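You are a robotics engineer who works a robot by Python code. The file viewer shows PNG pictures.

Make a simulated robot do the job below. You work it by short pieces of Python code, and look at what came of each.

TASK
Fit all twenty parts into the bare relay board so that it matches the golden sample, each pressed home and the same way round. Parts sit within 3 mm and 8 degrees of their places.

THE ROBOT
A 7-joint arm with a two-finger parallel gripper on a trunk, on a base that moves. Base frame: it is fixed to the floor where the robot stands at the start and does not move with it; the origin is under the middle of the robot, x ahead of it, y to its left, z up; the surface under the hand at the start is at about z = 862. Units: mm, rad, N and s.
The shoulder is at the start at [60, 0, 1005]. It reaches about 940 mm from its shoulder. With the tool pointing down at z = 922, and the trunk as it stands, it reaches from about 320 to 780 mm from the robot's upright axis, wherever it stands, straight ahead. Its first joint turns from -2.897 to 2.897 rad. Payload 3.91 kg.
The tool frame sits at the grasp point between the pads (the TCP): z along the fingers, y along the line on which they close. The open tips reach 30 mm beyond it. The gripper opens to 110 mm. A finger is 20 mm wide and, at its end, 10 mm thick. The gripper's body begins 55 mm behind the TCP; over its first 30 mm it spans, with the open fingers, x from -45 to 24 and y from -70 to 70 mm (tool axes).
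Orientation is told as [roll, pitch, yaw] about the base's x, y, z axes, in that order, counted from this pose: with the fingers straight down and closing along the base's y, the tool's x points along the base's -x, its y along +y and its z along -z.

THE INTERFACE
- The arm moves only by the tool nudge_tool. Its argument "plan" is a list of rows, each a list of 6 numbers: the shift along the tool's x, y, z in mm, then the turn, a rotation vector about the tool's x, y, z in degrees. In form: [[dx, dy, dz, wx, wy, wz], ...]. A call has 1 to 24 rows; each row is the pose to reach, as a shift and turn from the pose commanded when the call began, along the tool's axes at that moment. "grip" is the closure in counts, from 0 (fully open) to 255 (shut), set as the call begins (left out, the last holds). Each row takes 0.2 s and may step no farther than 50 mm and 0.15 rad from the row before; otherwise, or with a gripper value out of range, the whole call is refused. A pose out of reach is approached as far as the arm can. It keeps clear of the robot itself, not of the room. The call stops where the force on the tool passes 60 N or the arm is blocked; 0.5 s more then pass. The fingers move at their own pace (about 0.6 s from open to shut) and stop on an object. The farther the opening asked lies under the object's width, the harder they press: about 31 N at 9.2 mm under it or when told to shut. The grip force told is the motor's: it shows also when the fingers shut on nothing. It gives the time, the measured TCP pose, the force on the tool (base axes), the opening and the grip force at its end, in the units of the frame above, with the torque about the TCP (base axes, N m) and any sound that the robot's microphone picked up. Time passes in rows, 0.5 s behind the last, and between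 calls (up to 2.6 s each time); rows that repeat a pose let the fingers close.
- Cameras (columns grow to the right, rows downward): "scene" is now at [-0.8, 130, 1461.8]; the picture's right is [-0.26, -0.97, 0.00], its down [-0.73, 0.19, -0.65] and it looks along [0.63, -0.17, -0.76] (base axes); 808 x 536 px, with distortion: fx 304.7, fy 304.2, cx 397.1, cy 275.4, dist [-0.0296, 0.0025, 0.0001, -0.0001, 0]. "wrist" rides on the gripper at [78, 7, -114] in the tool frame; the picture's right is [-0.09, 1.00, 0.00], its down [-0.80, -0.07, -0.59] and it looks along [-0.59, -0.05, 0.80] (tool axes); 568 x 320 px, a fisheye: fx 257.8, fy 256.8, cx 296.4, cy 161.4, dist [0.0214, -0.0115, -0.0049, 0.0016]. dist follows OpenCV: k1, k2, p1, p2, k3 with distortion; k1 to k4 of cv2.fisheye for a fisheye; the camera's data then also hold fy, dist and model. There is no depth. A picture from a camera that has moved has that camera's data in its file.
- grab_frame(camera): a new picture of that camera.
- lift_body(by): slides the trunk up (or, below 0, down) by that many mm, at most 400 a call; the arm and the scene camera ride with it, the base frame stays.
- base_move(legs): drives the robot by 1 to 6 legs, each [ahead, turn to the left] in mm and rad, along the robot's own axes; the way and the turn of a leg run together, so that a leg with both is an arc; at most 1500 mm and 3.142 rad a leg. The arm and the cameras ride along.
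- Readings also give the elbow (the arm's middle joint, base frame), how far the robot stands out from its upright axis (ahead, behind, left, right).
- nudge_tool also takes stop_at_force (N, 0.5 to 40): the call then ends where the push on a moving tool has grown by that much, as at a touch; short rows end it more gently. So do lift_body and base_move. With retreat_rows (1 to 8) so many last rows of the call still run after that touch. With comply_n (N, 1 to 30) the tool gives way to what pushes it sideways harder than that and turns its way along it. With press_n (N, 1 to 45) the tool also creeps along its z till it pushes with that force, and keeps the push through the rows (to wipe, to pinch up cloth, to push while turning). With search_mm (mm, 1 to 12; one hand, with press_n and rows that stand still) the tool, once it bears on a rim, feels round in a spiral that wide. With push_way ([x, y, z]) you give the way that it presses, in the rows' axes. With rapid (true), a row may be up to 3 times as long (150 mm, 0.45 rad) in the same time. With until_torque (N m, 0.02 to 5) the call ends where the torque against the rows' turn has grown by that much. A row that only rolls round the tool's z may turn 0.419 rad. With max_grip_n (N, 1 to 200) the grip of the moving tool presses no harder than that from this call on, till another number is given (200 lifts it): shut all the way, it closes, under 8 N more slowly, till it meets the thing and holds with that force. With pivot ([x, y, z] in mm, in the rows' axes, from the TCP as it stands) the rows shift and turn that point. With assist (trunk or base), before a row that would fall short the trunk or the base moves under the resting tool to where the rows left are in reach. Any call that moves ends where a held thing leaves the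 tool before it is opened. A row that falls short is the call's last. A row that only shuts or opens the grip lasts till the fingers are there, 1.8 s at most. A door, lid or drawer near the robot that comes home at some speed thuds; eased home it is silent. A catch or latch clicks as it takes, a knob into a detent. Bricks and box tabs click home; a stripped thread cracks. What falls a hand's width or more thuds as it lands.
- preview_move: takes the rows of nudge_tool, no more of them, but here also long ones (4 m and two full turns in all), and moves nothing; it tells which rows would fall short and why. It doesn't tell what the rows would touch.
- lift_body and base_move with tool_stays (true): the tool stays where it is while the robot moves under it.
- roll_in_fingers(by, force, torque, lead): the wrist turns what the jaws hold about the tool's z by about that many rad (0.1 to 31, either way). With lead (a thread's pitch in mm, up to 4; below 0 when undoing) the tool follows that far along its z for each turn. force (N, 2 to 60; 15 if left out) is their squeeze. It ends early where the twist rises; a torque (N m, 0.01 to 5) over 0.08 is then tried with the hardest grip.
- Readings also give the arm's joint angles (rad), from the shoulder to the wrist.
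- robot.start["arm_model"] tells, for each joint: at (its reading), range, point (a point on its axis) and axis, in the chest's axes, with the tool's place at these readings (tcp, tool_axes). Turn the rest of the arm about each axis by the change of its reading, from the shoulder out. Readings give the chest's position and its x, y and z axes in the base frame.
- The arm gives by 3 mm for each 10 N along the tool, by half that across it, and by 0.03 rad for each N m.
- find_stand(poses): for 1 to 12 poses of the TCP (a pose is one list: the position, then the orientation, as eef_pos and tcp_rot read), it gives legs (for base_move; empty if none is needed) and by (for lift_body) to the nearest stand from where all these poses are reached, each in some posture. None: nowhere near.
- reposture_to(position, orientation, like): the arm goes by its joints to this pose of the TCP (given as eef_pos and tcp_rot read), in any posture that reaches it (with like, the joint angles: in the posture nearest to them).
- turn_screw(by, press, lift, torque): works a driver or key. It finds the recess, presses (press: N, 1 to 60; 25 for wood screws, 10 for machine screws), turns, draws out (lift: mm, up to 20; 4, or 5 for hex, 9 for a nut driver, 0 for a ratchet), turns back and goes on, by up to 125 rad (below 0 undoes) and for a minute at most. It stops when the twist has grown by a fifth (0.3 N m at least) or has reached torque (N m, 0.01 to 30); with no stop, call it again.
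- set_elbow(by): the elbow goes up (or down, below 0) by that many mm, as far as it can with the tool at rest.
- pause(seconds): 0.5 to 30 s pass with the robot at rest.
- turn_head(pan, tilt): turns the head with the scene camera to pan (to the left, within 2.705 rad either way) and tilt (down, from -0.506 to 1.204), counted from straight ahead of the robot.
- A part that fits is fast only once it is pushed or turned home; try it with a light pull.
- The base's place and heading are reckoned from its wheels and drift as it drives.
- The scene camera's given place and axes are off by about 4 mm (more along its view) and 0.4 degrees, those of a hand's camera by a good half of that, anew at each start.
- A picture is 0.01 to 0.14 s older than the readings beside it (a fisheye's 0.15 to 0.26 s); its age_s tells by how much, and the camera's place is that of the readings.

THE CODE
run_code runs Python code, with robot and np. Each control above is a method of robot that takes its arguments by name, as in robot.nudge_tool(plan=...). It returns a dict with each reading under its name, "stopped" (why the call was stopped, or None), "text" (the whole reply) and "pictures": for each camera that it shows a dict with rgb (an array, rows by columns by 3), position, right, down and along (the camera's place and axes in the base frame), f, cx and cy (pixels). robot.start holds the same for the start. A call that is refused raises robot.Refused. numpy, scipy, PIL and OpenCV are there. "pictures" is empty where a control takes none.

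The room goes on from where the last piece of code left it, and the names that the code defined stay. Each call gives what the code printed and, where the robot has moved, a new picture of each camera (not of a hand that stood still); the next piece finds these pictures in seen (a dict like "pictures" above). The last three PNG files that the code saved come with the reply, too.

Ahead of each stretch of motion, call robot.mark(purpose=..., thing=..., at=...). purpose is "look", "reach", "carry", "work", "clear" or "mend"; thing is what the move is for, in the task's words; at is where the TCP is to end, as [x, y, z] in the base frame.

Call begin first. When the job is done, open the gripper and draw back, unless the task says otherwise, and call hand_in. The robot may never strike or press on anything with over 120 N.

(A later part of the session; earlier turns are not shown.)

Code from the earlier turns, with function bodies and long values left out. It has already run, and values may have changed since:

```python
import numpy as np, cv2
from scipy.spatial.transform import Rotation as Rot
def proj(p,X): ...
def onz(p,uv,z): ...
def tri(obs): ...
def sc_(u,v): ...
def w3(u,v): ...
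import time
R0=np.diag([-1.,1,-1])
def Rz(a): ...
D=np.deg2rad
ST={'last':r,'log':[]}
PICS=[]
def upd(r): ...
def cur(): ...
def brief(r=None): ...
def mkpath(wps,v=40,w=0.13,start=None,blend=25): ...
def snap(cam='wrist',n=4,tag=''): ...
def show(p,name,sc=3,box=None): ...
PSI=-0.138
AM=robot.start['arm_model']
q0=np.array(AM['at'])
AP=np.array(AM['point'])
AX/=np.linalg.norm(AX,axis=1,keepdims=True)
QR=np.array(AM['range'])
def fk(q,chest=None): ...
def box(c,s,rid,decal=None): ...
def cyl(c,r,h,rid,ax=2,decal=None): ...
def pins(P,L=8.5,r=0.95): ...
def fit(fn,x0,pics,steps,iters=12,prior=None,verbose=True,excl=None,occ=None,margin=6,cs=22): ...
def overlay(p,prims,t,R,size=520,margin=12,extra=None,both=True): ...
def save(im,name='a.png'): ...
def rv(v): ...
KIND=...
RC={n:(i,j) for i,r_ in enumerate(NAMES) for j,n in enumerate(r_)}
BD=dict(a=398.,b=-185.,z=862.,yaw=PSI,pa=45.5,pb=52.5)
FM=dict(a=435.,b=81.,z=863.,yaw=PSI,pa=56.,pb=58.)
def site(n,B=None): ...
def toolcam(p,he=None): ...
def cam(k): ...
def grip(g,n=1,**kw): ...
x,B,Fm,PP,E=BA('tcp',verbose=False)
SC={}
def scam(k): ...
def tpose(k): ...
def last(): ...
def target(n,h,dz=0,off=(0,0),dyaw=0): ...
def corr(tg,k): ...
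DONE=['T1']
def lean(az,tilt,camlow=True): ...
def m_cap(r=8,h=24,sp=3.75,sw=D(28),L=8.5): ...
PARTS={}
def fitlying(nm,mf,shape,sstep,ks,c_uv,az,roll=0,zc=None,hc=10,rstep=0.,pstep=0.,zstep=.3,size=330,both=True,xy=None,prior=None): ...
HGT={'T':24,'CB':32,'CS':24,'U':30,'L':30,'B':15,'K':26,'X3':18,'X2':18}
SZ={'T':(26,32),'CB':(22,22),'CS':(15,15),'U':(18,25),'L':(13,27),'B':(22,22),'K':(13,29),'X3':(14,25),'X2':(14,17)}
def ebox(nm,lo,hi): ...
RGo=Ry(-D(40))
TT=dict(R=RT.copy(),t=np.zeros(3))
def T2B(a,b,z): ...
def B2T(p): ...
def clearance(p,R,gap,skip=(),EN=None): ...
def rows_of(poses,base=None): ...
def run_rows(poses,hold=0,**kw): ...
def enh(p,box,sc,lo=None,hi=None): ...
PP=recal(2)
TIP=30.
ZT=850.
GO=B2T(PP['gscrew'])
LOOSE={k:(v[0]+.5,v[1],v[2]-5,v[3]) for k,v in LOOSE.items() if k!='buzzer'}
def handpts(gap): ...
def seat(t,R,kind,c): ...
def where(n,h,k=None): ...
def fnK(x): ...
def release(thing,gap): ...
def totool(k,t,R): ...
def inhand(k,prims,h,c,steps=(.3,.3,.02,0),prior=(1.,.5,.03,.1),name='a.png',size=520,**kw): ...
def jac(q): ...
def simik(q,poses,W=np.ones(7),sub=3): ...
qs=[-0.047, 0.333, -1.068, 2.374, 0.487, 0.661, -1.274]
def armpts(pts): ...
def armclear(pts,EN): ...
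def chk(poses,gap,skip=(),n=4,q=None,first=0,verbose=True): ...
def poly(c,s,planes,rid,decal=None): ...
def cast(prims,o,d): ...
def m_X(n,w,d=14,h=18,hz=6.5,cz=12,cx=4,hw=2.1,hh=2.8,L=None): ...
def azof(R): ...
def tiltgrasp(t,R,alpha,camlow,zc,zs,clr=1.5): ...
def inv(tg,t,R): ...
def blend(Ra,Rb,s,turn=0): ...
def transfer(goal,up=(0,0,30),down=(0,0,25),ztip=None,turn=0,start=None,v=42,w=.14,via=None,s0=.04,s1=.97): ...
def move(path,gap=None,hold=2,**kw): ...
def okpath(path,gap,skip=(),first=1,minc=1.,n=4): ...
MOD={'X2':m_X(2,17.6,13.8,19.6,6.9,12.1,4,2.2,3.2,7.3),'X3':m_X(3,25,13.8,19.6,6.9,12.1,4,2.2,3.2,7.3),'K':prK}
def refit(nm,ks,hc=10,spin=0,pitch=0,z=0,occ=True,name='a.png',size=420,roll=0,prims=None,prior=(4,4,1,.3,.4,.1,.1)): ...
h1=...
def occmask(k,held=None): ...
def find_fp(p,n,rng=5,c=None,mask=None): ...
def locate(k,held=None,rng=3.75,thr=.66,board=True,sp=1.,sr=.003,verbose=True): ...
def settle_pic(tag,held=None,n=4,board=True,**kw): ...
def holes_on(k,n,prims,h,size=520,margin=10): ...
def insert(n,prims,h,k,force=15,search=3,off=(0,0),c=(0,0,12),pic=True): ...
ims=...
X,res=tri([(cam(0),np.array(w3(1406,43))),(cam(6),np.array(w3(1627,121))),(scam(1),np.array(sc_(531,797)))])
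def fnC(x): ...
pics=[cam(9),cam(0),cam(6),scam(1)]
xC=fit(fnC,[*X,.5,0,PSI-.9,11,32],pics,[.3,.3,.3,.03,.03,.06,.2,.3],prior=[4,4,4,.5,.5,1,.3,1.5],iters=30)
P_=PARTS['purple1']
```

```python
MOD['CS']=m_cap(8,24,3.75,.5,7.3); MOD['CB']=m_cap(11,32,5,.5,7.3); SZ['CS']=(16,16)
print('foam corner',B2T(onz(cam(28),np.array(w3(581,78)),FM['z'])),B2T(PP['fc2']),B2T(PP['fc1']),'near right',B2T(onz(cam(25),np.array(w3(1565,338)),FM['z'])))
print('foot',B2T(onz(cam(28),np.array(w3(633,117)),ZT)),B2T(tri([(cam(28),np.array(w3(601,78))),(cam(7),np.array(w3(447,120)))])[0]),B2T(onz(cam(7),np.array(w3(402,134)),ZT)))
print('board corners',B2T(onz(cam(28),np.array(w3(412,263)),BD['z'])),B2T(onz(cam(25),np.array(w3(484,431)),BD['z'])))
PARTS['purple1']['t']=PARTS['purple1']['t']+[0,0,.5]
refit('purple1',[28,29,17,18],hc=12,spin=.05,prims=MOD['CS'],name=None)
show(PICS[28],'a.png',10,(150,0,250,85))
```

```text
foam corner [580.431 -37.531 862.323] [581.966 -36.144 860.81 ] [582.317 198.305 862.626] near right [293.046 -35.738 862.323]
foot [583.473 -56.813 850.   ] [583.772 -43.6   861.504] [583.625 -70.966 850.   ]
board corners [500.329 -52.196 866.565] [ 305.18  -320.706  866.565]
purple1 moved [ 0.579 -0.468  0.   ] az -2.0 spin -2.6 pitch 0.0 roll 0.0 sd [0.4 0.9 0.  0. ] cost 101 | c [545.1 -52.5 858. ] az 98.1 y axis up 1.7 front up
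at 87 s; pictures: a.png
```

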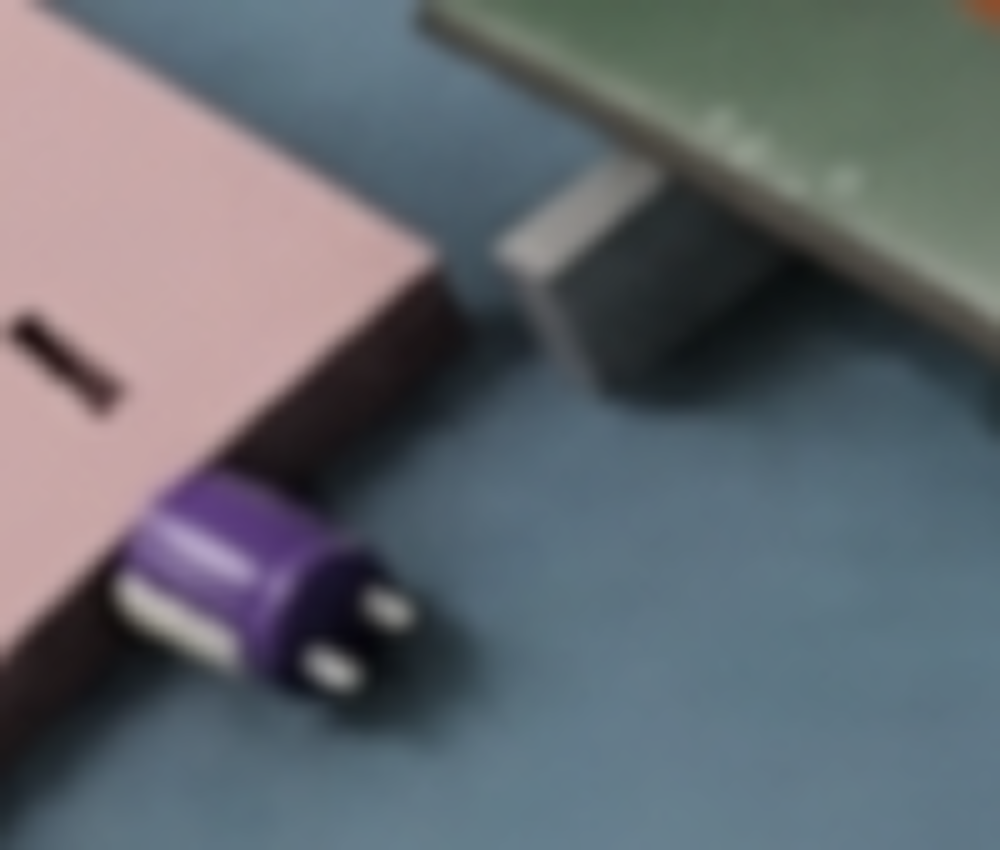

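```python
def env(skip=()):
    L=[ebox('table',[277,-400,800],[932,805,ZT]),ebox('board',[304,-322,850],[501,-50,BD['z']]),ebox('foam',[292,-36.5,850],[583,199,FM['z']]),
       ebox('fixture',[556,262,850],[634,790,893]),ebox('unit',[634,262,850],[725,790,960]),ebox('chart',[735,275,850],[930,790,1400]),
       ebox('backwall',[935,-600,0],[1000,900,2500]),ebox('rightwall',[-1000,-500,0],[1000,-405,2500]),ebox('leads',[290,245,850],[545,790,ZT+9])]
    L.append(('golden',GO+RGo@[103,-130,-8],np.array([113,140,8.]),RGo))
    for n,(i,j) in RC.items():
        k=KIND[n]; L.append(('g'+n,GO+RGo@[21+45*(3-i),-26-52*j,HGT[k]/2],np.array([SZ[k][0],SZ[k][1],HGT[k]])/2,RGo))
        if n in DONE: L.append((n,B2T(site(n))+[0,0,HGT[k]/2],np.array([SZ[k][0],SZ[k][1],HGT[k]])/2,np.eye(3)))
    for b in(-50,-281):
        for a0,a1,z in((582,640,875),(640,700,925),(700,790,985)): L.append(ebox('stand',[a0,b-8,850],[a1,b+8,z]))
    for n,(a,b,z,r) in LOOSE.items(): L.append(ebox(n,[a-r,b-r,850],[a+r,b+r,z]))
    return [e for e in L if e[0] not in skip]
P_=PARTS['purple1']
g=tiltgrasp(P_['t'],P_['R'],48,False,15.5,ZT,clr=3)
print(clearance(*g,24,('purple1',))[:3])
pre=(g[0]-g[1][:,2]*12+[0,0,12],g[1])
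path=transfer(pre,up=T2B(-12,0,28),down=(0,0,14),ztip=930,turn=1)
if okpath(path,28,('purple1',),first=2):
    release('orange terminal X5',27); robot.mark(purpose='reach',thing='purple capacitor',at=list(g[0]))
    move(path); k=settle_pic('purple1 pre'); show(PICS[k],'b.png',2)
    refit('purple1',[k,28],hc=12,spin=.05)
```

```text
[(-0.1, 'finger', 'foam'), (3.0, 'finger', 'table'), (11.8, 'finger', 'stand')]
clear 18 rows [(10.7, 'finger', 'foam', 17), (14.3, 'finger', 'stand', 17), (20.1, 'finger', 'T1', 14), (20.4, 'finger', 'board', 17)] arm [(63.6, 'arm', 'rightwall', 2)] 
   q end [-0.886  0.921 -1.076  1.933 -0.096  0.682 -1.467] min margin 0.18 (j4) elbow [ 283.  222. 1220.] max dq 0.19
released: gap 27.0 F [-0.7, -0.5, -0.3] []
t 91.8 pos [530.2, -98.6, 901.0] rot [-0.006, 0.837, 1.573] F [-0.14, -0.1, -0.21] T [-0.03, -0.04, 0.0] gap 27.0 gf 0.2 stop None
   q [-0.899, 0.918, -1.082, 1.951, -0.096, 0.668, -1.463] elbow [280.8, 222.4, 1225.2]
   >> joints allow a turn about the tool's z of: [5.411, -2.094]
pic 32 wrist purple1 pre
pnp 32 11 [-1.135  0.601  0.35 ] [-0.112  4.657 -3.946] rms 0.13 | slots 3 C1(-0.1,-0.1) L1(0.1,0.1) C3(0.0,-0.1) K1(-0.1,0.1) K2(0.1,0.0) C5(0.3,0.1) X2(0.1,0.3) X3(0.1,0.1)
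purple1 moved [-0.405  0.285  0.   ] az 0.2 spin 1.9 pitch 0.0 roll 0.0 sd [0.3 1.7 0.  0. ] cost 78 | c [544.7 -52.2 858. ] az 98.3 y axis up 3.6 front up
at 92 s; pictures: scene, wrist, b.png, a.png
```

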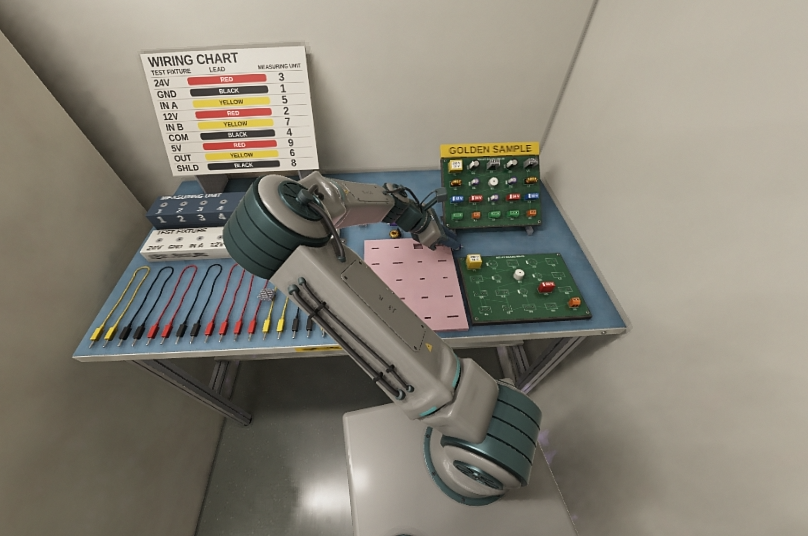

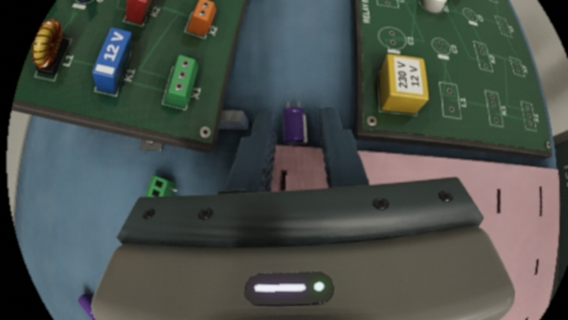

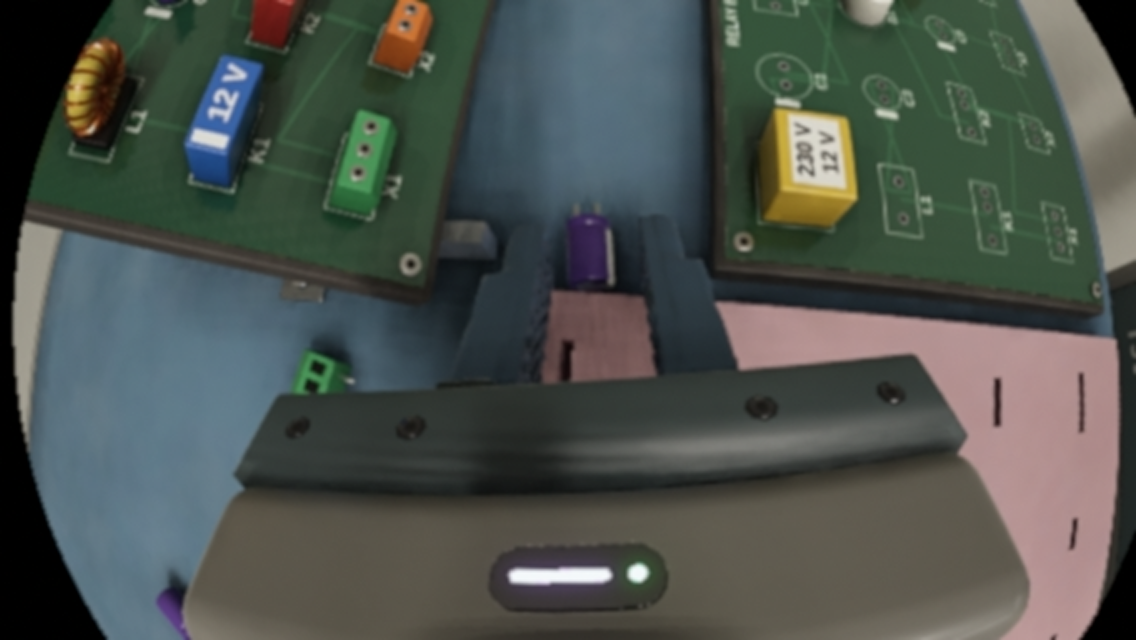

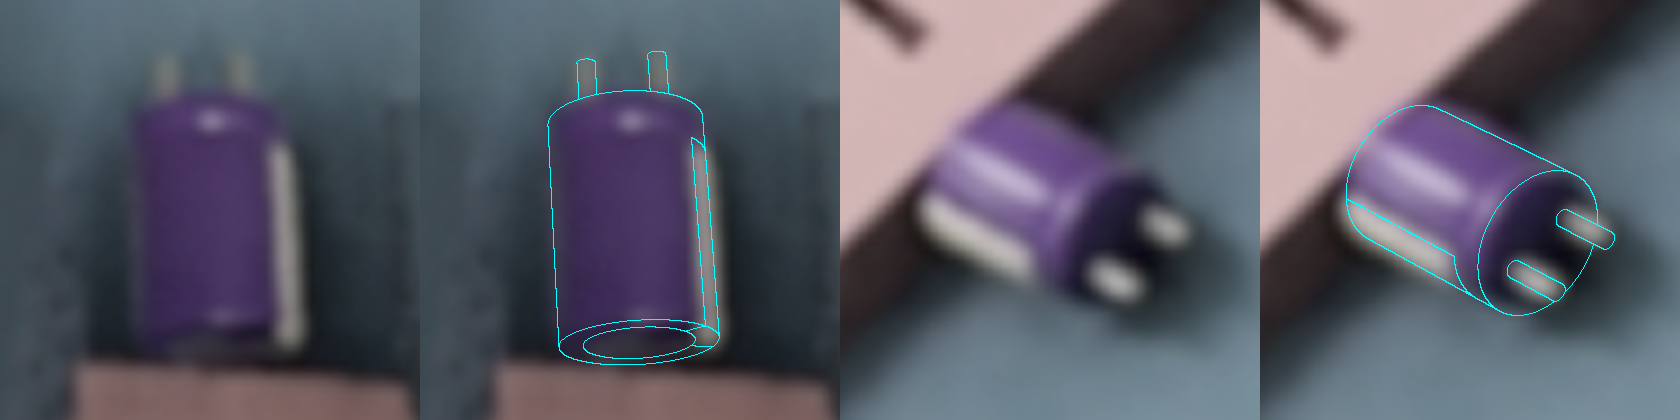

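```python
def m_cap(r=8,h=24,sp=3.75,sw=.45,L=7.3,pr=.35):
    def dec(X,f,ids):
        rr=np.hypot(X[:,0],X[:,1]); return np.where((f==5)&(rr<.7*r),21,ids)
    return [cyl([0,0,h/2],r,h,1,decal=dec),box([0,r+pr-1.2,.585*h+.1],[2*sw*r,2.4,.83*h],-3)]+pins([(0,sp),(0,-sp)],L)
MOD['CS']=m_cap(); MOD['CB']=m_cap(11,32,5)
refit('purple1',[32,28,29],hc=12,spin=.05,prims=MOD['CS'],name=None)
g=tiltgrasp(P_['t'],P_['R'],48,False,15,ZT,clr=3.3)
path=[corr((g[0]+d,g[1]),32) for d in(-g[1][:,2]*7+[0,0,7],-g[1][:,2]*2+[0,0,3],np.array([0,0,.7]),0)]
move(path,gap=24)
k=settle_pic('purple1 open'); refit('purple1',[k,32,28],hc=12,spin=.05,name=None)
h0=seat(*totool(k,P_['t'],P_['R']),'cyl',(0,0,16)); print(totool(k,P_['t'],P_['R'])[0],h0[0])
grip(255,n=2)
snap(tag='closed'); h1=inhand(last(),MOD['CS'],h0,(0,0,16),steps=(.3,.3,.02,.05),prior=(1,.4,.04,.1),name='a.png',size=400)
if 13<ST['last']['finger_gap']<17.5:
    LOOSE.pop('purple1'); tg=target('C4',h0,11)
    path=transfer(tg,up=(0,0,28),down=(0,0,25),ztip=930)
    if okpath(path,15):
        robot.mark(purpose='carry',thing='purple capacitor C4',at=list(target('C4',h0,0)[0]))
        move(path); k=settle_pic('C4 over holes',(MOD['CS'],h0)); h2=inhand(k,MOD['CS'],h0,(0,0,16),steps=(.3,.3,.02,.05),prior=(1,.4,.04,.1),name='b.png',size=400); where('C4',h2,k)
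        save(holes_on(k,'C4',MOD['CS'],h2),'c.png')
```

```text
purple1 moved [ 0.684 -0.216  0.   ] az -1.8 spin 0.6 pitch 0.0 roll 0.0 sd [0.3 1.1 0.  0. ] cost 84 | c [545.4 -52.4 858. ] az 96.5 y axis up 4.1 front up
t 93.1 pos [534.3, -108.8, 881.1] rot [-0.007, 0.838, 1.547] F [0.36, 0.14, 0.01] T [0.01, -0.01, 0.0] gap 24.0 gf 0.1 stop None
   q [-0.843, 0.962, -1.044, 1.93, -0.077, 0.649, -1.445] elbow [299.6, 221.0, 1207.1]
   >> joints allow a turn about the tool's z of: [5.411, -2.269]
pic 33 wrist purple1 open
pnp 33 10 [-0.509 -0.781 -0.355] [ 0.687  0.607 -0.649] rms 0.13 | slots 1 C1(-0.1,0.0) L1(0.1,0.1) C3(0.0,0.1) K1(-0.2,0.0) K2(0.1,-0.1) C5(-0.1,-0.4) X1(0.1,0.1) X2(0.2,0.3) X3(0.1,0.2)
purple1 moved [-0.065  0.038  0.   ] az -0.4 spin 4.3 pitch 0.0 roll 0.0 sd [0.2 1.1 0.  0. ] cost 64 | c [545.3 -52.3 858. ] az 96.2 y axis up 8.4 front up
[ 2.739  0.77  36.956] [ 2.739 -0.    36.957]
t 93.9 pos [534.4, -108.5, 880.8] rot [-0.007, 0.838, 1.547] F [-0.18, 0.1, 0.01] T [-0.04, 0.01, -0.01] gap 14.5 gf 31.3 stop None
   q [-0.843, 0.963, -1.044, 1.929, -0.077, 0.649, -1.445] elbow [299.6, 221.0, 1207.1]
   >> joints allow a turn about the tool's z of: [5.411, -2.269]
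pic 34 wrist closed
in hand: dx 1.40 dz -0.36 pitch -1.2 spin 8.4 sd [0.211 0.333] [1.216 2.226] cost 24 t [ 3.898 -0.    36.811]
clear 19 rows [(10.6, 'finger', 'K3', 18), (11.3, 'finger', 'board', 18), (21.2, 'finger', 'B1', 18), (27.9, 'finger', 'table', 18)] arm [(118.0, 'arm', 'rightwall', 15)] 
   q end [ 0.172  0.357 -0.863  2.488  1.917  0.716 -2.392] min margin 0.08 (j4) elbow [ 209.  -56. 1353.] max dq 0.31
t 98.2 pos [366.1, -287.7, 905.1] rot [0.004, -0.732, -0.302] F [0.47, -0.5, -0.35] T [-0.01, 0.02, -0.01] gap 14.5 gf 31.3 stop None
   q [0.206, 0.36, -0.826, 2.485, 1.927, 0.712, -2.402] elbow [207.6, -57.8, 1354.2]
   >> joints allow a turn about the tool's z of: [5.585, -0.698]
pic 35 wrist C4 over holes
pnp 35 10 [ 0.864 -0.369  0.3  ] [-2.123  4.456  7.27 ] rms 0.20 | slots 1 C1(0.3,-0.1) U2(0.9,0.0) L1(-0.6,-0.2) C3(-0.1,-0.3) L2(-0.2,0.1) K1(0.0,0.2) K2(0.1,0.0) C5(0.1,-0.3) K4(-0.1,-0.1)
in hand: dx -0.81 dz 0.36 pitch -5.8 spin -6.9 sd [0.184 0.329] [0.705 3.11 ] cost 63 t [ 0.667 -0.    38.341]
C4 base at [ 2.889 -0.987  9.779] pin tips [ 3.616 -1.099  2.214] rot deg [-0.514 -5.533 -6.832]
at 98 s; pictures: scene, wrist, a.png, b.png, c.png
```

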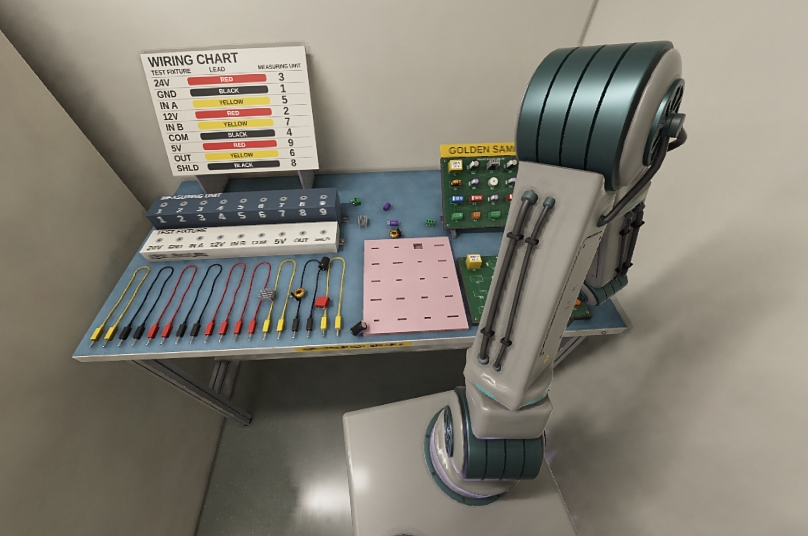

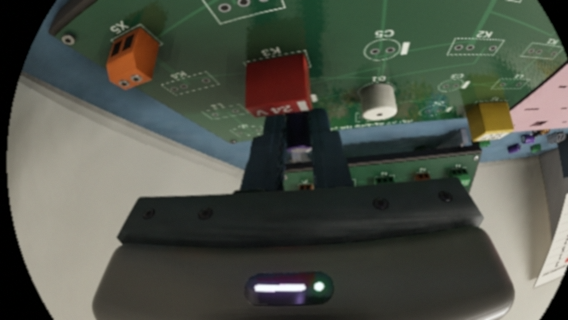

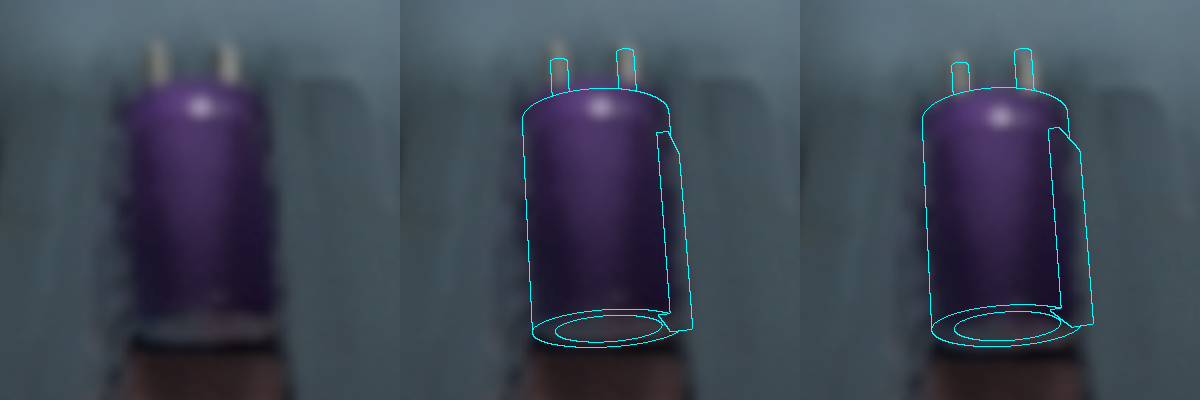

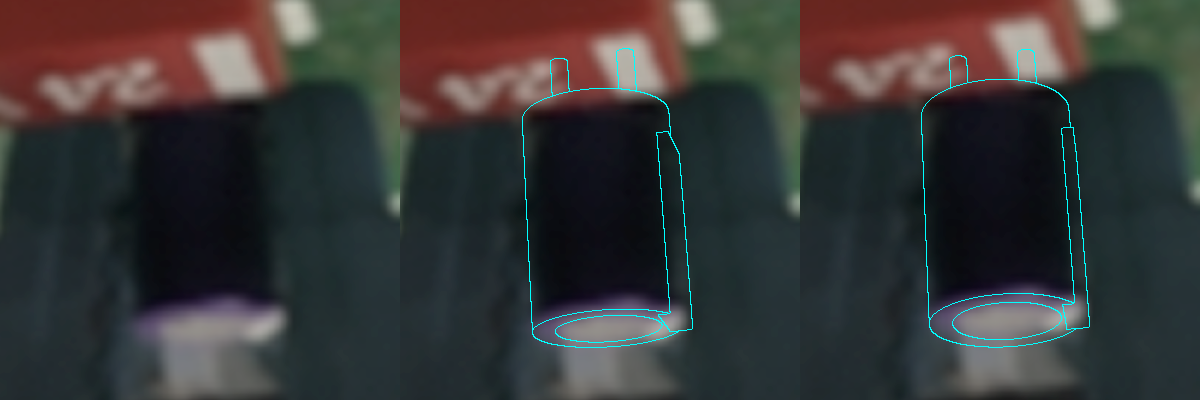

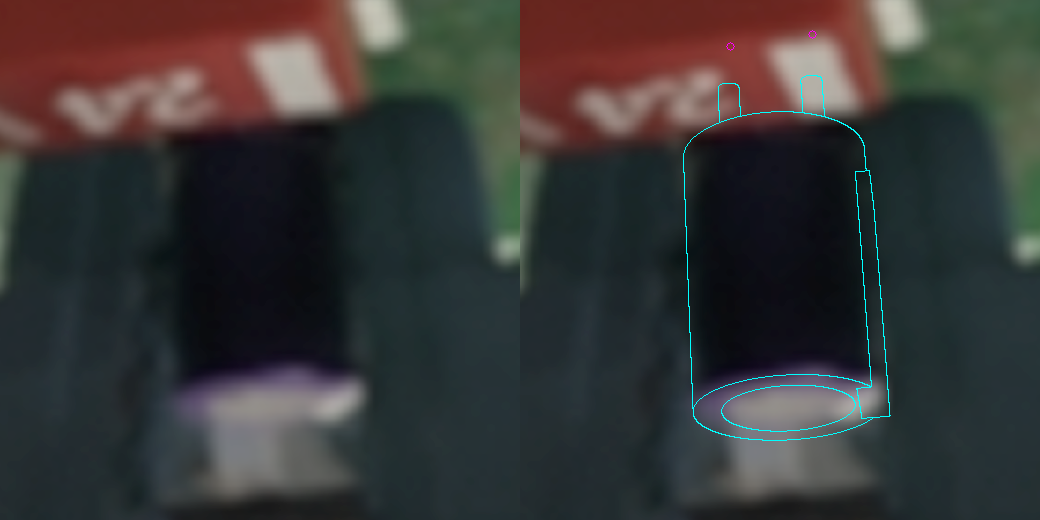

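```python
def tipdiff(k,h,sp,name=None,L=7.3):
    """profiles along both pins on a grid fixed to the part; shift of the +y pin against the -y pin -> spin"""
    p=toolcam(PICS[k]); t,R=h; zs=np.arange(-L-4,-1,.1); ys=np.arange(-sp-4,sp+4.01,.1)
    X=np.stack(np.broadcast_arrays(0,ys[None,:],zs[:,None]),-1)@R.T+t
    uv=proj(p,X).astype(np.float32); im=cv2.remap(p['rgb'].astype(np.float32),uv[...,0],uv[...,1],cv2.INTER_CUBIC)
    return im,zs,ys
def flat(h):
    t,R=h; z=R[:,2]; y=np.array([0,np.sign(R[1,1]),0.]); y=y-z*(y@z); y/=np.linalg.norm(y); return t,np.c_[np.cross(y,z),y,z]
hf=flat(h0); ims=[]
for kk,hh in((32,flat(totool(32,P_['t'],P_['R']))),(33,flat(totool(33,P_['t'],P_['R']))),(34,hf)):
    im,zs,ys=tipdiff(kk,hh,3.75); g_=im[...,0]*2-im[...,2]; 
    a=(im-im.min())/(im.max()-im.min())*255; ims.append(cv2.resize(a.astype(np.uint8),None,fx=3.5,fy=3.5))
    pr=[]
    for s in(-1,1):
        m=abs(ys-s*3.75)<1.6; bg=(abs(ys-s*3.75)>2.4)&(abs(ys-s*3.75)<3.2); pr.append(g_[:,m].mean(1)-g_[:,bg].mean(1))
    d=toolcam(PICS[kk])['position']-hh[0]; d=hh[1].T@d; cot=d[2]/-d[0]
    e=[zs[np.argmax(q>.5*q[zs<-4].max())] for q in pr]; print(kk,'half-max ends',np.round(e,2),'peak',[round(q[zs<-4].max()) for q in pr],'cot %.2f'%cot,'spin %.1f'%np.rad2deg(-(e[1]-e[0])/cot/7.5))
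save(np.hstack(ims))
```

```text
32 half-max ends [-7.3 -7.6] peak [44, 39] cot 0.42 spin 5.4
33 half-max ends [-7.4 -7.4] peak [46, 71] cot 0.41 spin -0.0
34 half-max ends [-9.1 -8.2] peak [43, 51] cot 0.41 spin -16.8
at 98 s; pictures: a.png
```

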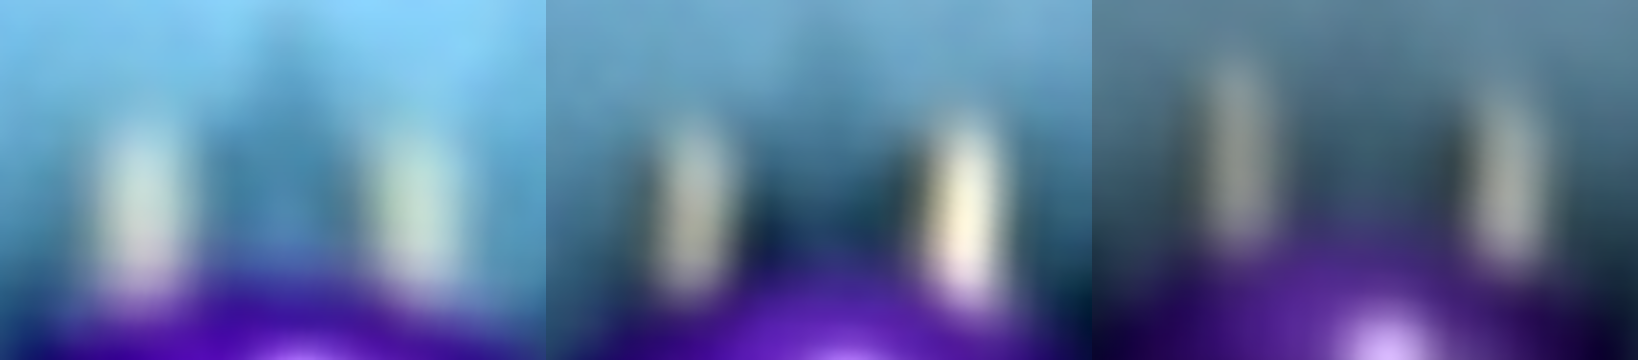

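```python
E[34]=E[33].copy(); locate(34); 
t3,R3=tpose(33); t4,R4=tpose(34); print('hand moved',R3.T@(t4-t3),np.rad2deg(Rot.from_matrix(R3.T@R4).as_rotvec()))
P=snap(n=10,tag='C4 over holes'); E[last()]=E[35]; k=last()
def crops(ks,box=(275,92,320,160),sc=11):
    return np.hstack([enh(PICS[i],box,sc) for i in ks])
save(crops([33,34,k]))
```

```text
pnp 34 9 [-0.594 -0.493 -0.49 ] [-0.883  0.857  0.871] rms 0.13 | slots 1 C1(-0.1,0.1) L1(0.1,-0.1) C3(0.0,-0.1) K1(-0.1,0.1) K2(0.1,-0.1) C5(-0.1,-0.1) X1(0.1,0.1) X3(0.2,0.2)
hand moved [-0.717 -0.002 -0.146] [ 0.057  0.09  -0.068]
pic 36 wrist C4 over holes
at 98 s; pictures: a.png
```

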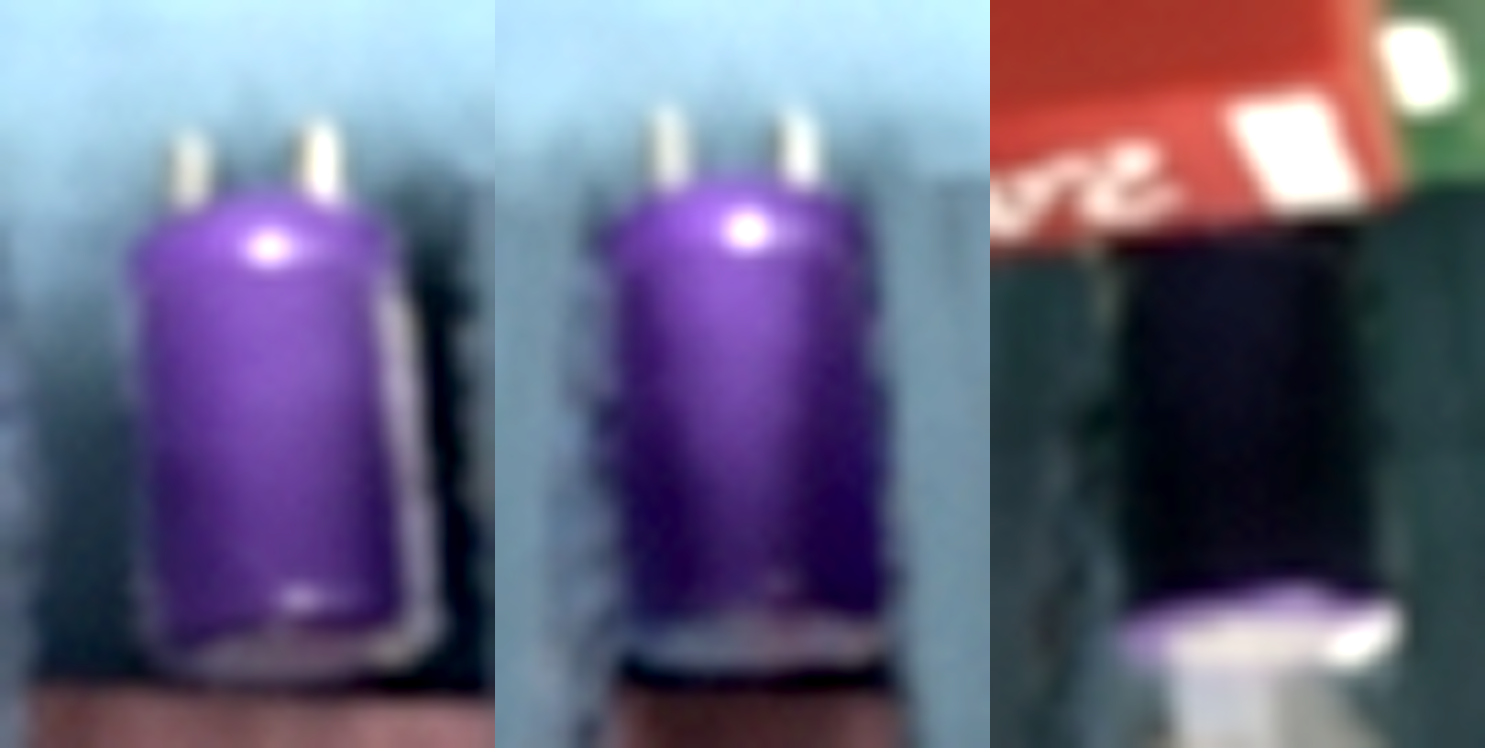

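```python
hc=(hf[0]+[.9,0,.2],hf[1]@Rz(D(-16)))
k=35
path=mkpath([corr(target('C4',hc,10.3),k)],v=8,w=.1); print(clearance(*target('C4',hc,0),15)[:3])
if okpath(path,15):
    move(path); k=settle_pic('C4 turned',(MOD['CS'],hc)); where('C4',hc,k); save(holes_on(k,'C4',MOD['CS'],hc),'b.png')
    ok,h2,k=insert('C4',MOD['CS'],hc,k,c=(0,0,16))
```

```text
[(1.1, 'finger', 'board'), (2.6, 'finger', 'K3'), (17.6, 'finger', 'table')]
clear 6 rows [(8.2, 'finger', 'K3', 5), (10.0, 'finger', 'board', 1), (23.1, 'finger', 'B1', 1), (26.6, 'finger', 'table', 1)] arm [(65.0, 'arm', 'rightwall', 5)] 
   q end [ 0.372  0.46  -0.81   2.327  1.515  1.007 -2.459] min margin 0.09 (j4) elbow [ 229.  -96. 1335.] max dq 0.09
t 99.9 pos [365.1, -297.2, 907.7] rot [-0.004, -0.738, 0.13] F [0.03, -0.26, 0.04] T [0.01, -0.02, -0.02] gap 14.5 gf 31.9 stop None
   q [0.375, 0.457, -0.806, 2.328, 1.517, 1.002, -2.464] elbow [228.6, -95.9, 1337.5]
   >> joints allow a turn about the tool's z of: [5.411, -0.524]
pic 37 wrist C4 turned
pnp 37 13 [-0.171  0.9   -0.379] [ 2.098 -0.287  1.967] rms 0.12 | slots 5 C3(-0.1,-0.1) K1(0.1,0.3) K2(0.0,-0.1) C5(0.0,-0.1) K4(0.1,-0.1) X1(0.0,-0.1) X2(-0.1,-0.1) X3(-0.1,0.1)
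C4 base at [-1.19   0.278 10.831] pin tips [-1.151  0.282  3.231] rot deg [ 0.028 -0.293 -0.375]
C4 base at [-1.19   0.278 10.831] pin tips [-1.151  0.282  3.231] rot deg [ 0.028 -0.293 -0.375]
  lowered: [-0.3, -0.1, 0.0] stopped in row 5: 
C4 base at [0.619 1.637 7.764] pin tips [0.632 1.651 0.164] rot deg [ 0.104 -0.093 -0.03 ]
t 107.7 pos [365.6, -297.0, 894.8] rot [0.005, -0.786, 0.122] F [1.15, 0.75, 7.69] T [0.02, 0.1, -0.04] gap 14.5 gf 30.9 stop stopped in row 5: it sank and bears again, or is held from two sides; the commanded pose is now the measured one
   q [0.414, 0.511, -0.787, 2.337, 1.59, 1.07, -2.541] elbow [239.0, -108.6, 1326.5]
   >> joints allow a turn about the tool's z of: [5.411, -0.349]
   >> the tool went since the first touch: [-1.3, -0.6, -6.6]
   >> heard: snap
   >> stopped in row 5: it sank and bears again, or is held from two sides; the commanded pose is now the measured one
  press took 5.8 s
pic 38 wrist C4 pressed
in hand: dx -1.10 dz 0.45 pitch -5.4 spin 0.0 sd [0.301 0.461] [0.901 0.   ] cost 68 t [ 1.369 -0.    38.568]
C4 base at [3.672 1.084 0.501] pin tips [ 4.714  1.449 -7.019] rot deg [ 2.785 -7.873 -0.421]
at 108 s; pictures: scene, wrist, b.png, a.png
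```

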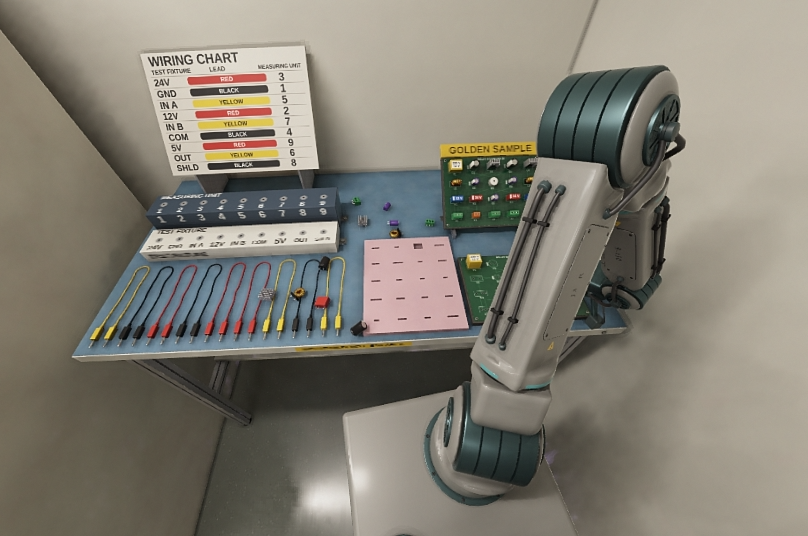

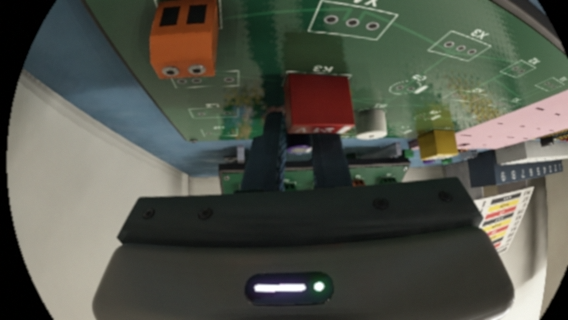

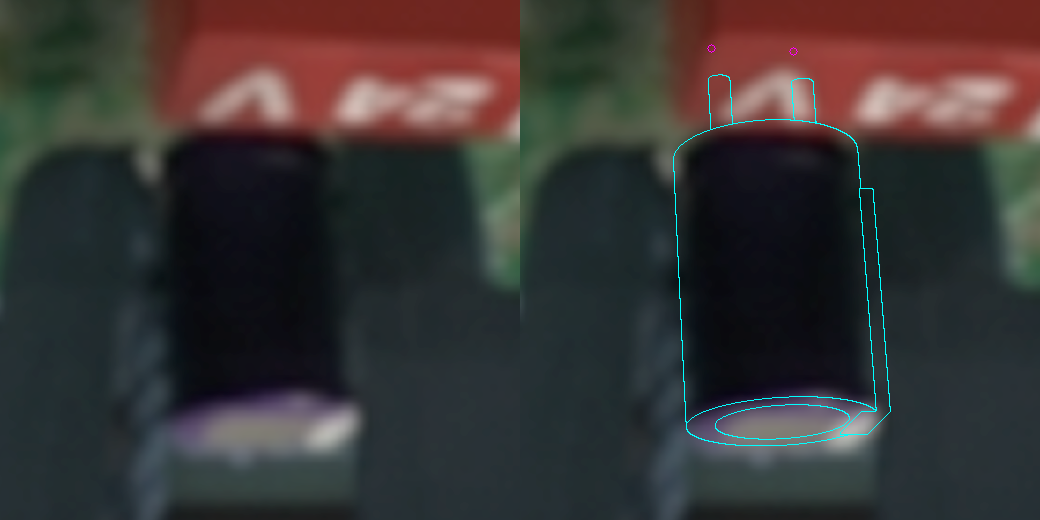

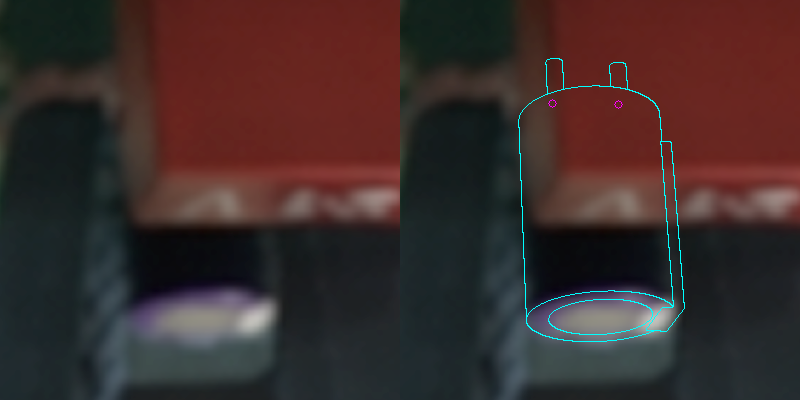

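```python
DONE.append('C4')
pics=[cam(9),cam(0),cam(6),scam(1),cam(10)]
def fnC(x):
    R=rv([x[3],x[4],0])@Rz(x[5]); return MOD['CB'],x[:3]-R@[0,0,32],R
xC=fit(fnC,xC[:6],pics[:4],[.3,.3,.3,.03,.03,.06],prior=[4,4,4,.5,.5,1],iters=30)
pr,t,R=fnC(xC); PARTS['black2']=dict(prims=pr,t=t,R=R); print(B2T(t),B2T(R[:,2]),B2T(R[:,1]))
def vgrasp(t,R,zc,ztip,flip=False):
    """fingers straight down, closing across the part, camera on the pins' side"""
    Rg=lean(azof(R),0,flip); c=t+R@[0,0,zc]; return np.array([c[0],c[1],ztip+TIP]),Rg
g=vgrasp(t,R,21,864.5); pre=(g[0]+[0,0,32],g[1])
p,Rc=cur()
path=transfer(pre,up=-Rc[:,2]*12+[0,0,26],down=(0,0,10),ztip=925)
if okpath(path,23,('black2',),first=1,n=6):
    release('purple capacitor C4',22); robot.mark(purpose='reach',thing='black capacitor',at=list(g[0]))
    move(path[:2],hold=0) if False else None
    move(path); k=settle_pic('black2 pre'); show(PICS[k],'b.png',2)
    refit('black2',[k,9,0],hc=20,spin=.05,pitch=.02,z=.3)
```

```text
scene 1 19 [-1.33   2.089  1.289] [10.413  0.079  5.32 ] 0.2458429493771864
x [332.01  150.617 879.168   0.692   0.123  -1.28 ] 
sd [0.13  0.126 0.167 0.01  0.009 0.015] cost 78.6 it 29
[301.745 214.528 854.75 ] [ 0.2   -0.615  0.763] [0.918 0.39  0.074]
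clear 14 rows [(20.1, 'finger', 'C4', 1), (22.0, 'finger', 'K3', 1), (28.3, 'finger', 'B1', 1), (34.2, 'finger', 'foam', 13), (39.3, 'finger', 'board', 1), (46.3, 'finger', 'leads', 13)] arm [(111.9, 'arm', 'rightwall', 1)] 
   q end [ 1.303 -0.504  1.603  2.397  0.693  0.858  1.201] min margin -0.09 (j4) elbow [  48.  189. 1338.] max dq 1.01
would fall short: row 4, 5, 6, 7, 8, 9, 10, 11, 12, 13, 14 (row 4: joint 4 at its end (1 is at the shoulder); short by 30.0 mm and 0.087 rad; another posture of the arm reaches the last pose; with assist the robot looks for a place from which the rows are in reach)
at 108 s; pictures: scene, wrist
```

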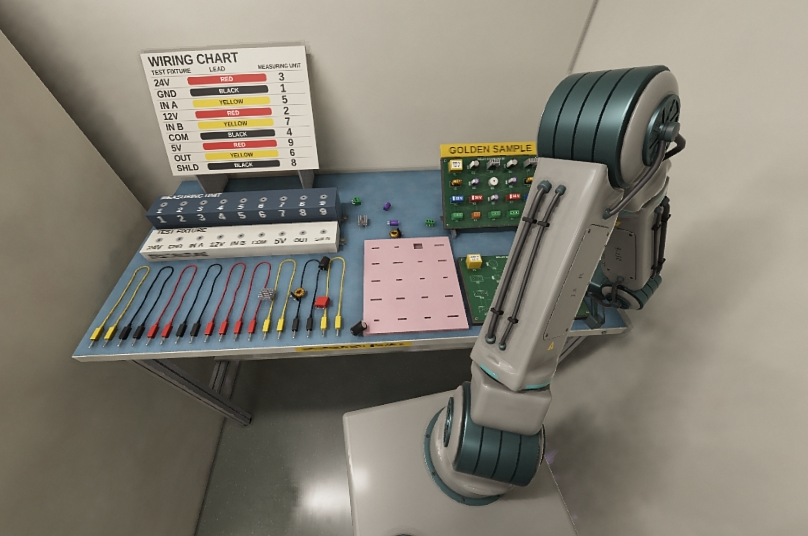

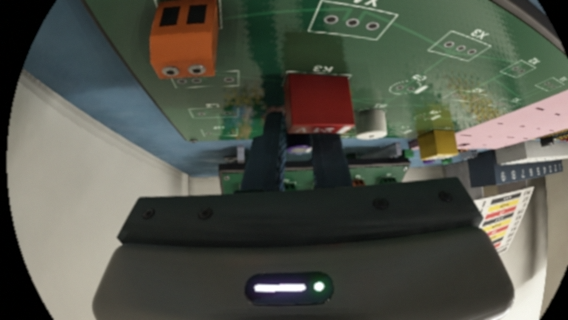

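```python
def blend(Ra,Rb,s,turn=0,st=None):
    def dec(R):
        z=-R[:,2]; v=np.cross([0,0,1.],z); sn=np.linalg.norm(v); w=v/sn*np.arctan2(sn,z[2]) if sn>1e-9 else np.zeros(3)
        Y=rv(-w)@R@R0; yaw=np.arctan2(Y[1,0],Y[0,0]); return yaw,Rz(-yaw)@w
    ya,wa=dec(Ra);yb,wb=dec(Rb); d=(yb-ya+np.pi)%(2*np.pi)-np.pi
    if turn*d<0: d+=turn*2*np.pi
    return Rz(ya+d*s)@rv(wa+(wb-wa)*(s if st is None else st))@R0
def transfer(goal,up=(0,0,30),down=(0,0,25),ztip=None,turn=0,start=None,v=44,w=.142,via=None,s0=.02,s1=.98,tp=1.,yp=1.,bulge=None):
    p0,Ra=start or cur(); p1,Rb=goal; tip=lambda p,R:p+R[:,2]*TIP
    a=tip(p0,Ra)+up; b=tip(p1,Rb)+down; zt=max(a[2],b[2]) if ztip is None else ztip
    if bulge is not None: via=(a+b)/2+bulge
    w_=[]; m=(a+b)/2 if via is None else 2*np.asarray(via)-(a+b)/2
    f=lambda s,e: s**e if e>=1 else 1-(1-s)**(1/e)
    for s in np.linspace(0,1,11):
        q=(1-s)**2*a+2*s*(1-s)*m+s*s*b; zl=a[2]+(b[2]-a[2])*s; q[2]=zl+max(zt-zl,0)*min(1,np.sin(np.pi*s)*1.6)
        R=blend(Ra,Rb,s0+(s1-s0)*f(s,yp),turn,s0+(s1-s0)*f(s,tp)); w_.append((q-R[:,2]*TIP,R))
    return mkpath(w_+[goal],v=v,w=w,start=(p0,Ra))
def fastfk(q):
    R=np.eye(3);t=np.zeros(3);pts=np.zeros((7,3));axs=np.zeros((7,3));ch=np.array(ST['last']['chest position']);Rc=np.array(ST['last']['chest axes']).T
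    for i in range(7):
        pts[i]=R@AP[i]+t;axs[i]=R@AX[i];th=q[i]-q0[i];Ri=np.eye(3)+np.sin(th)*KX[i]+(1-np.cos(th))*KX2[i]
        t=R@(AP[i]-Ri@AP[i])+t;R=R@Ri
    return Rc@(R@TCP0+t)+ch+DCH,Rc@R@TA0,pts@Rc.T+ch+DCH,axs@Rc.T
KX=[np.cross(np.eye(3),a) for a in AX];KX2=[K@K for K in KX];TCP0=np.array(AM['tcp']);TA0=np.array(AM['tool_axes']).T;DCH=np.zeros(3)
assert np.abs(fastfk(np.array(qs))[0]-fk(np.array(qs))[0]).max()<.1
def simik(q,poses,sub=4):
    q=np.array(q,float); out=[]
    for p1,R1 in poses:
        for it in range(sub+1):
            p,R,pts,axs=fastfk(q); J=np.vstack([np.cross(axs,p-pts).T/1000,axs.T]); M=R1@R.T
            e=np.r_[(p1-p)/1000,.5*np.array([M[2,1]-M[1,2],M[0,2]-M[2,0],M[1,0]-M[0,1]])]*(1/(sub-it) if it<sub else 1)
            q=q+J.T@np.linalg.solve(J@J.T+1e-5*np.eye(6),e)
        out.append((q.copy(),pts))
    return out
def plan(goal,gap,skip=(),q=None,start=None,first=1,minc=8,turns=(0,),bulges=((0,0),(50,0),(100,0),(0,60),(60,60)),tps=(1,.5,2),yps=(1,),verbose=True,tail=(),**kw):
    q=np.array(ST['last']['joint angles'] if q is None else q); C=[]
    for turn in turns:
        for b in bulges:
            for tp in tps:
              for yp in yps:
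                path=transfer(goal,turn=turn,start=start,bulge=TT['R']@np.array([b[0],b[1],0.]),tp=tp,yp=yp,**kw)
                sim=simik(q,path+list(tail)); Q=np.array([q]+[s[0] for s in sim]); mar=np.minimum(Q-QR[:,0],QR[:,1]-Q)[1:].min(); dq=np.abs(np.diff(Q,axis=0))
                C.append((len(path)*.12+dq.sum()*.25+max(0,dq.max()-.3)*6+max(0,.15-mar)*25+(mar<.03)*20+max(0,1200-sim[-1][1][3][2])/150,turn,b,tp,yp,path))
    C.sort(key=lambda c:c[0]); best=None
    for c in C[:10]:
        cl=chk(c[-1],gap,skip,q=q,first=first,verbose=False); arm=min(o[0] for o in chk.o if o[1]=='arm' or o[1]=='wrist')
        sc=c[0]+max(0,minc-cl)*2+max(0,20-arm)*.5
        if best is None or sc<best[0]: best=(sc,c)
        if cl>=minc and arm>=20: break
    c=best[1]
    if verbose: print('plan: turn',c[1],'bulge',c[2],'tp',c[3],'yp',c[4],'score %.1f'%best[0])
    plan.c=chk(c[-1],gap,skip,q=q,first=first,verbose=verbose); return c[-1]
def reachable(path):
    idx=np.unique(np.linspace(0,len(path)-1,min(24,len(path))).round().astype(int))
    t=robot.preview_move(plan=rows_of([path[i] for i in idx]))['text']; ok='every row is in reach' in t
    if not ok: print(t)
    return ok
t0=time.time()
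path=plan(pre,23,('black2',),up=-Rc[:,2]*8+[0,0,28],down=(0,0,10),ztip=925); print(time.time()-t0)
if plan.c>3 and reachable(path):
    release('purple capacitor C4',22); robot.mark(purpose='reach',thing='black capacitor',at=list(g[0]))
    move(path); k=settle_pic('black2 pre'); show(PICS[k],'b.png',2)
    refit('black2',[k,9,0],hc=20,spin=.05,pitch=.02,z=.3)
```

```text
plan: turn 0 bulge (100, 0) tp 0.5 yp 1 score 6.0
clear 15 rows [(15.0, 'finger', 'C4', 1), (23.7, 'finger', 'B1', 1), (30.1, 'finger', 'T1', 4), (34.2, 'finger', 'foam', 14)] arm [(106.0, 'arm', 'rightwall', 1)] 
   q end [-1.832  0.723 -1.641  2.398  0.884  1.024  0.997] min margin 0.17 (j4) elbow [  32.  251. 1293.] max dq 0.56
0.8731503486633301
released: gap 21.5 F [0.7, -0.2, -0.3] []
t 111.8 pos [329.2, 158.0, 926.0] rot [0.005, -0.002, -1.393] F [-0.08, 0.21, -0.15] T [0.01, 0.01, 0.03] gap 21.5 gf 0.1 stop None
   q [-1.841, 0.712, -1.635, 2.402, 0.878, 1.007, 1.011] elbow [31.6, 247.6, 1295.3]
   >> joints allow a turn about the tool's z of: [2.443, -4.712]
pic 39 wrist black2 pre
too few features
black2 moved [1.03  0.968 0.753] az -7.7 spin 6.2 pitch 4.0 roll 0.0 sd [0.3 0.7 0.6 0. ] cost 68 | c [306.6 203.3 870.8] az -79.7 y axis up 8.8 front up
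at 112 s; pictures: scene, wrist, b.png, a.png
```

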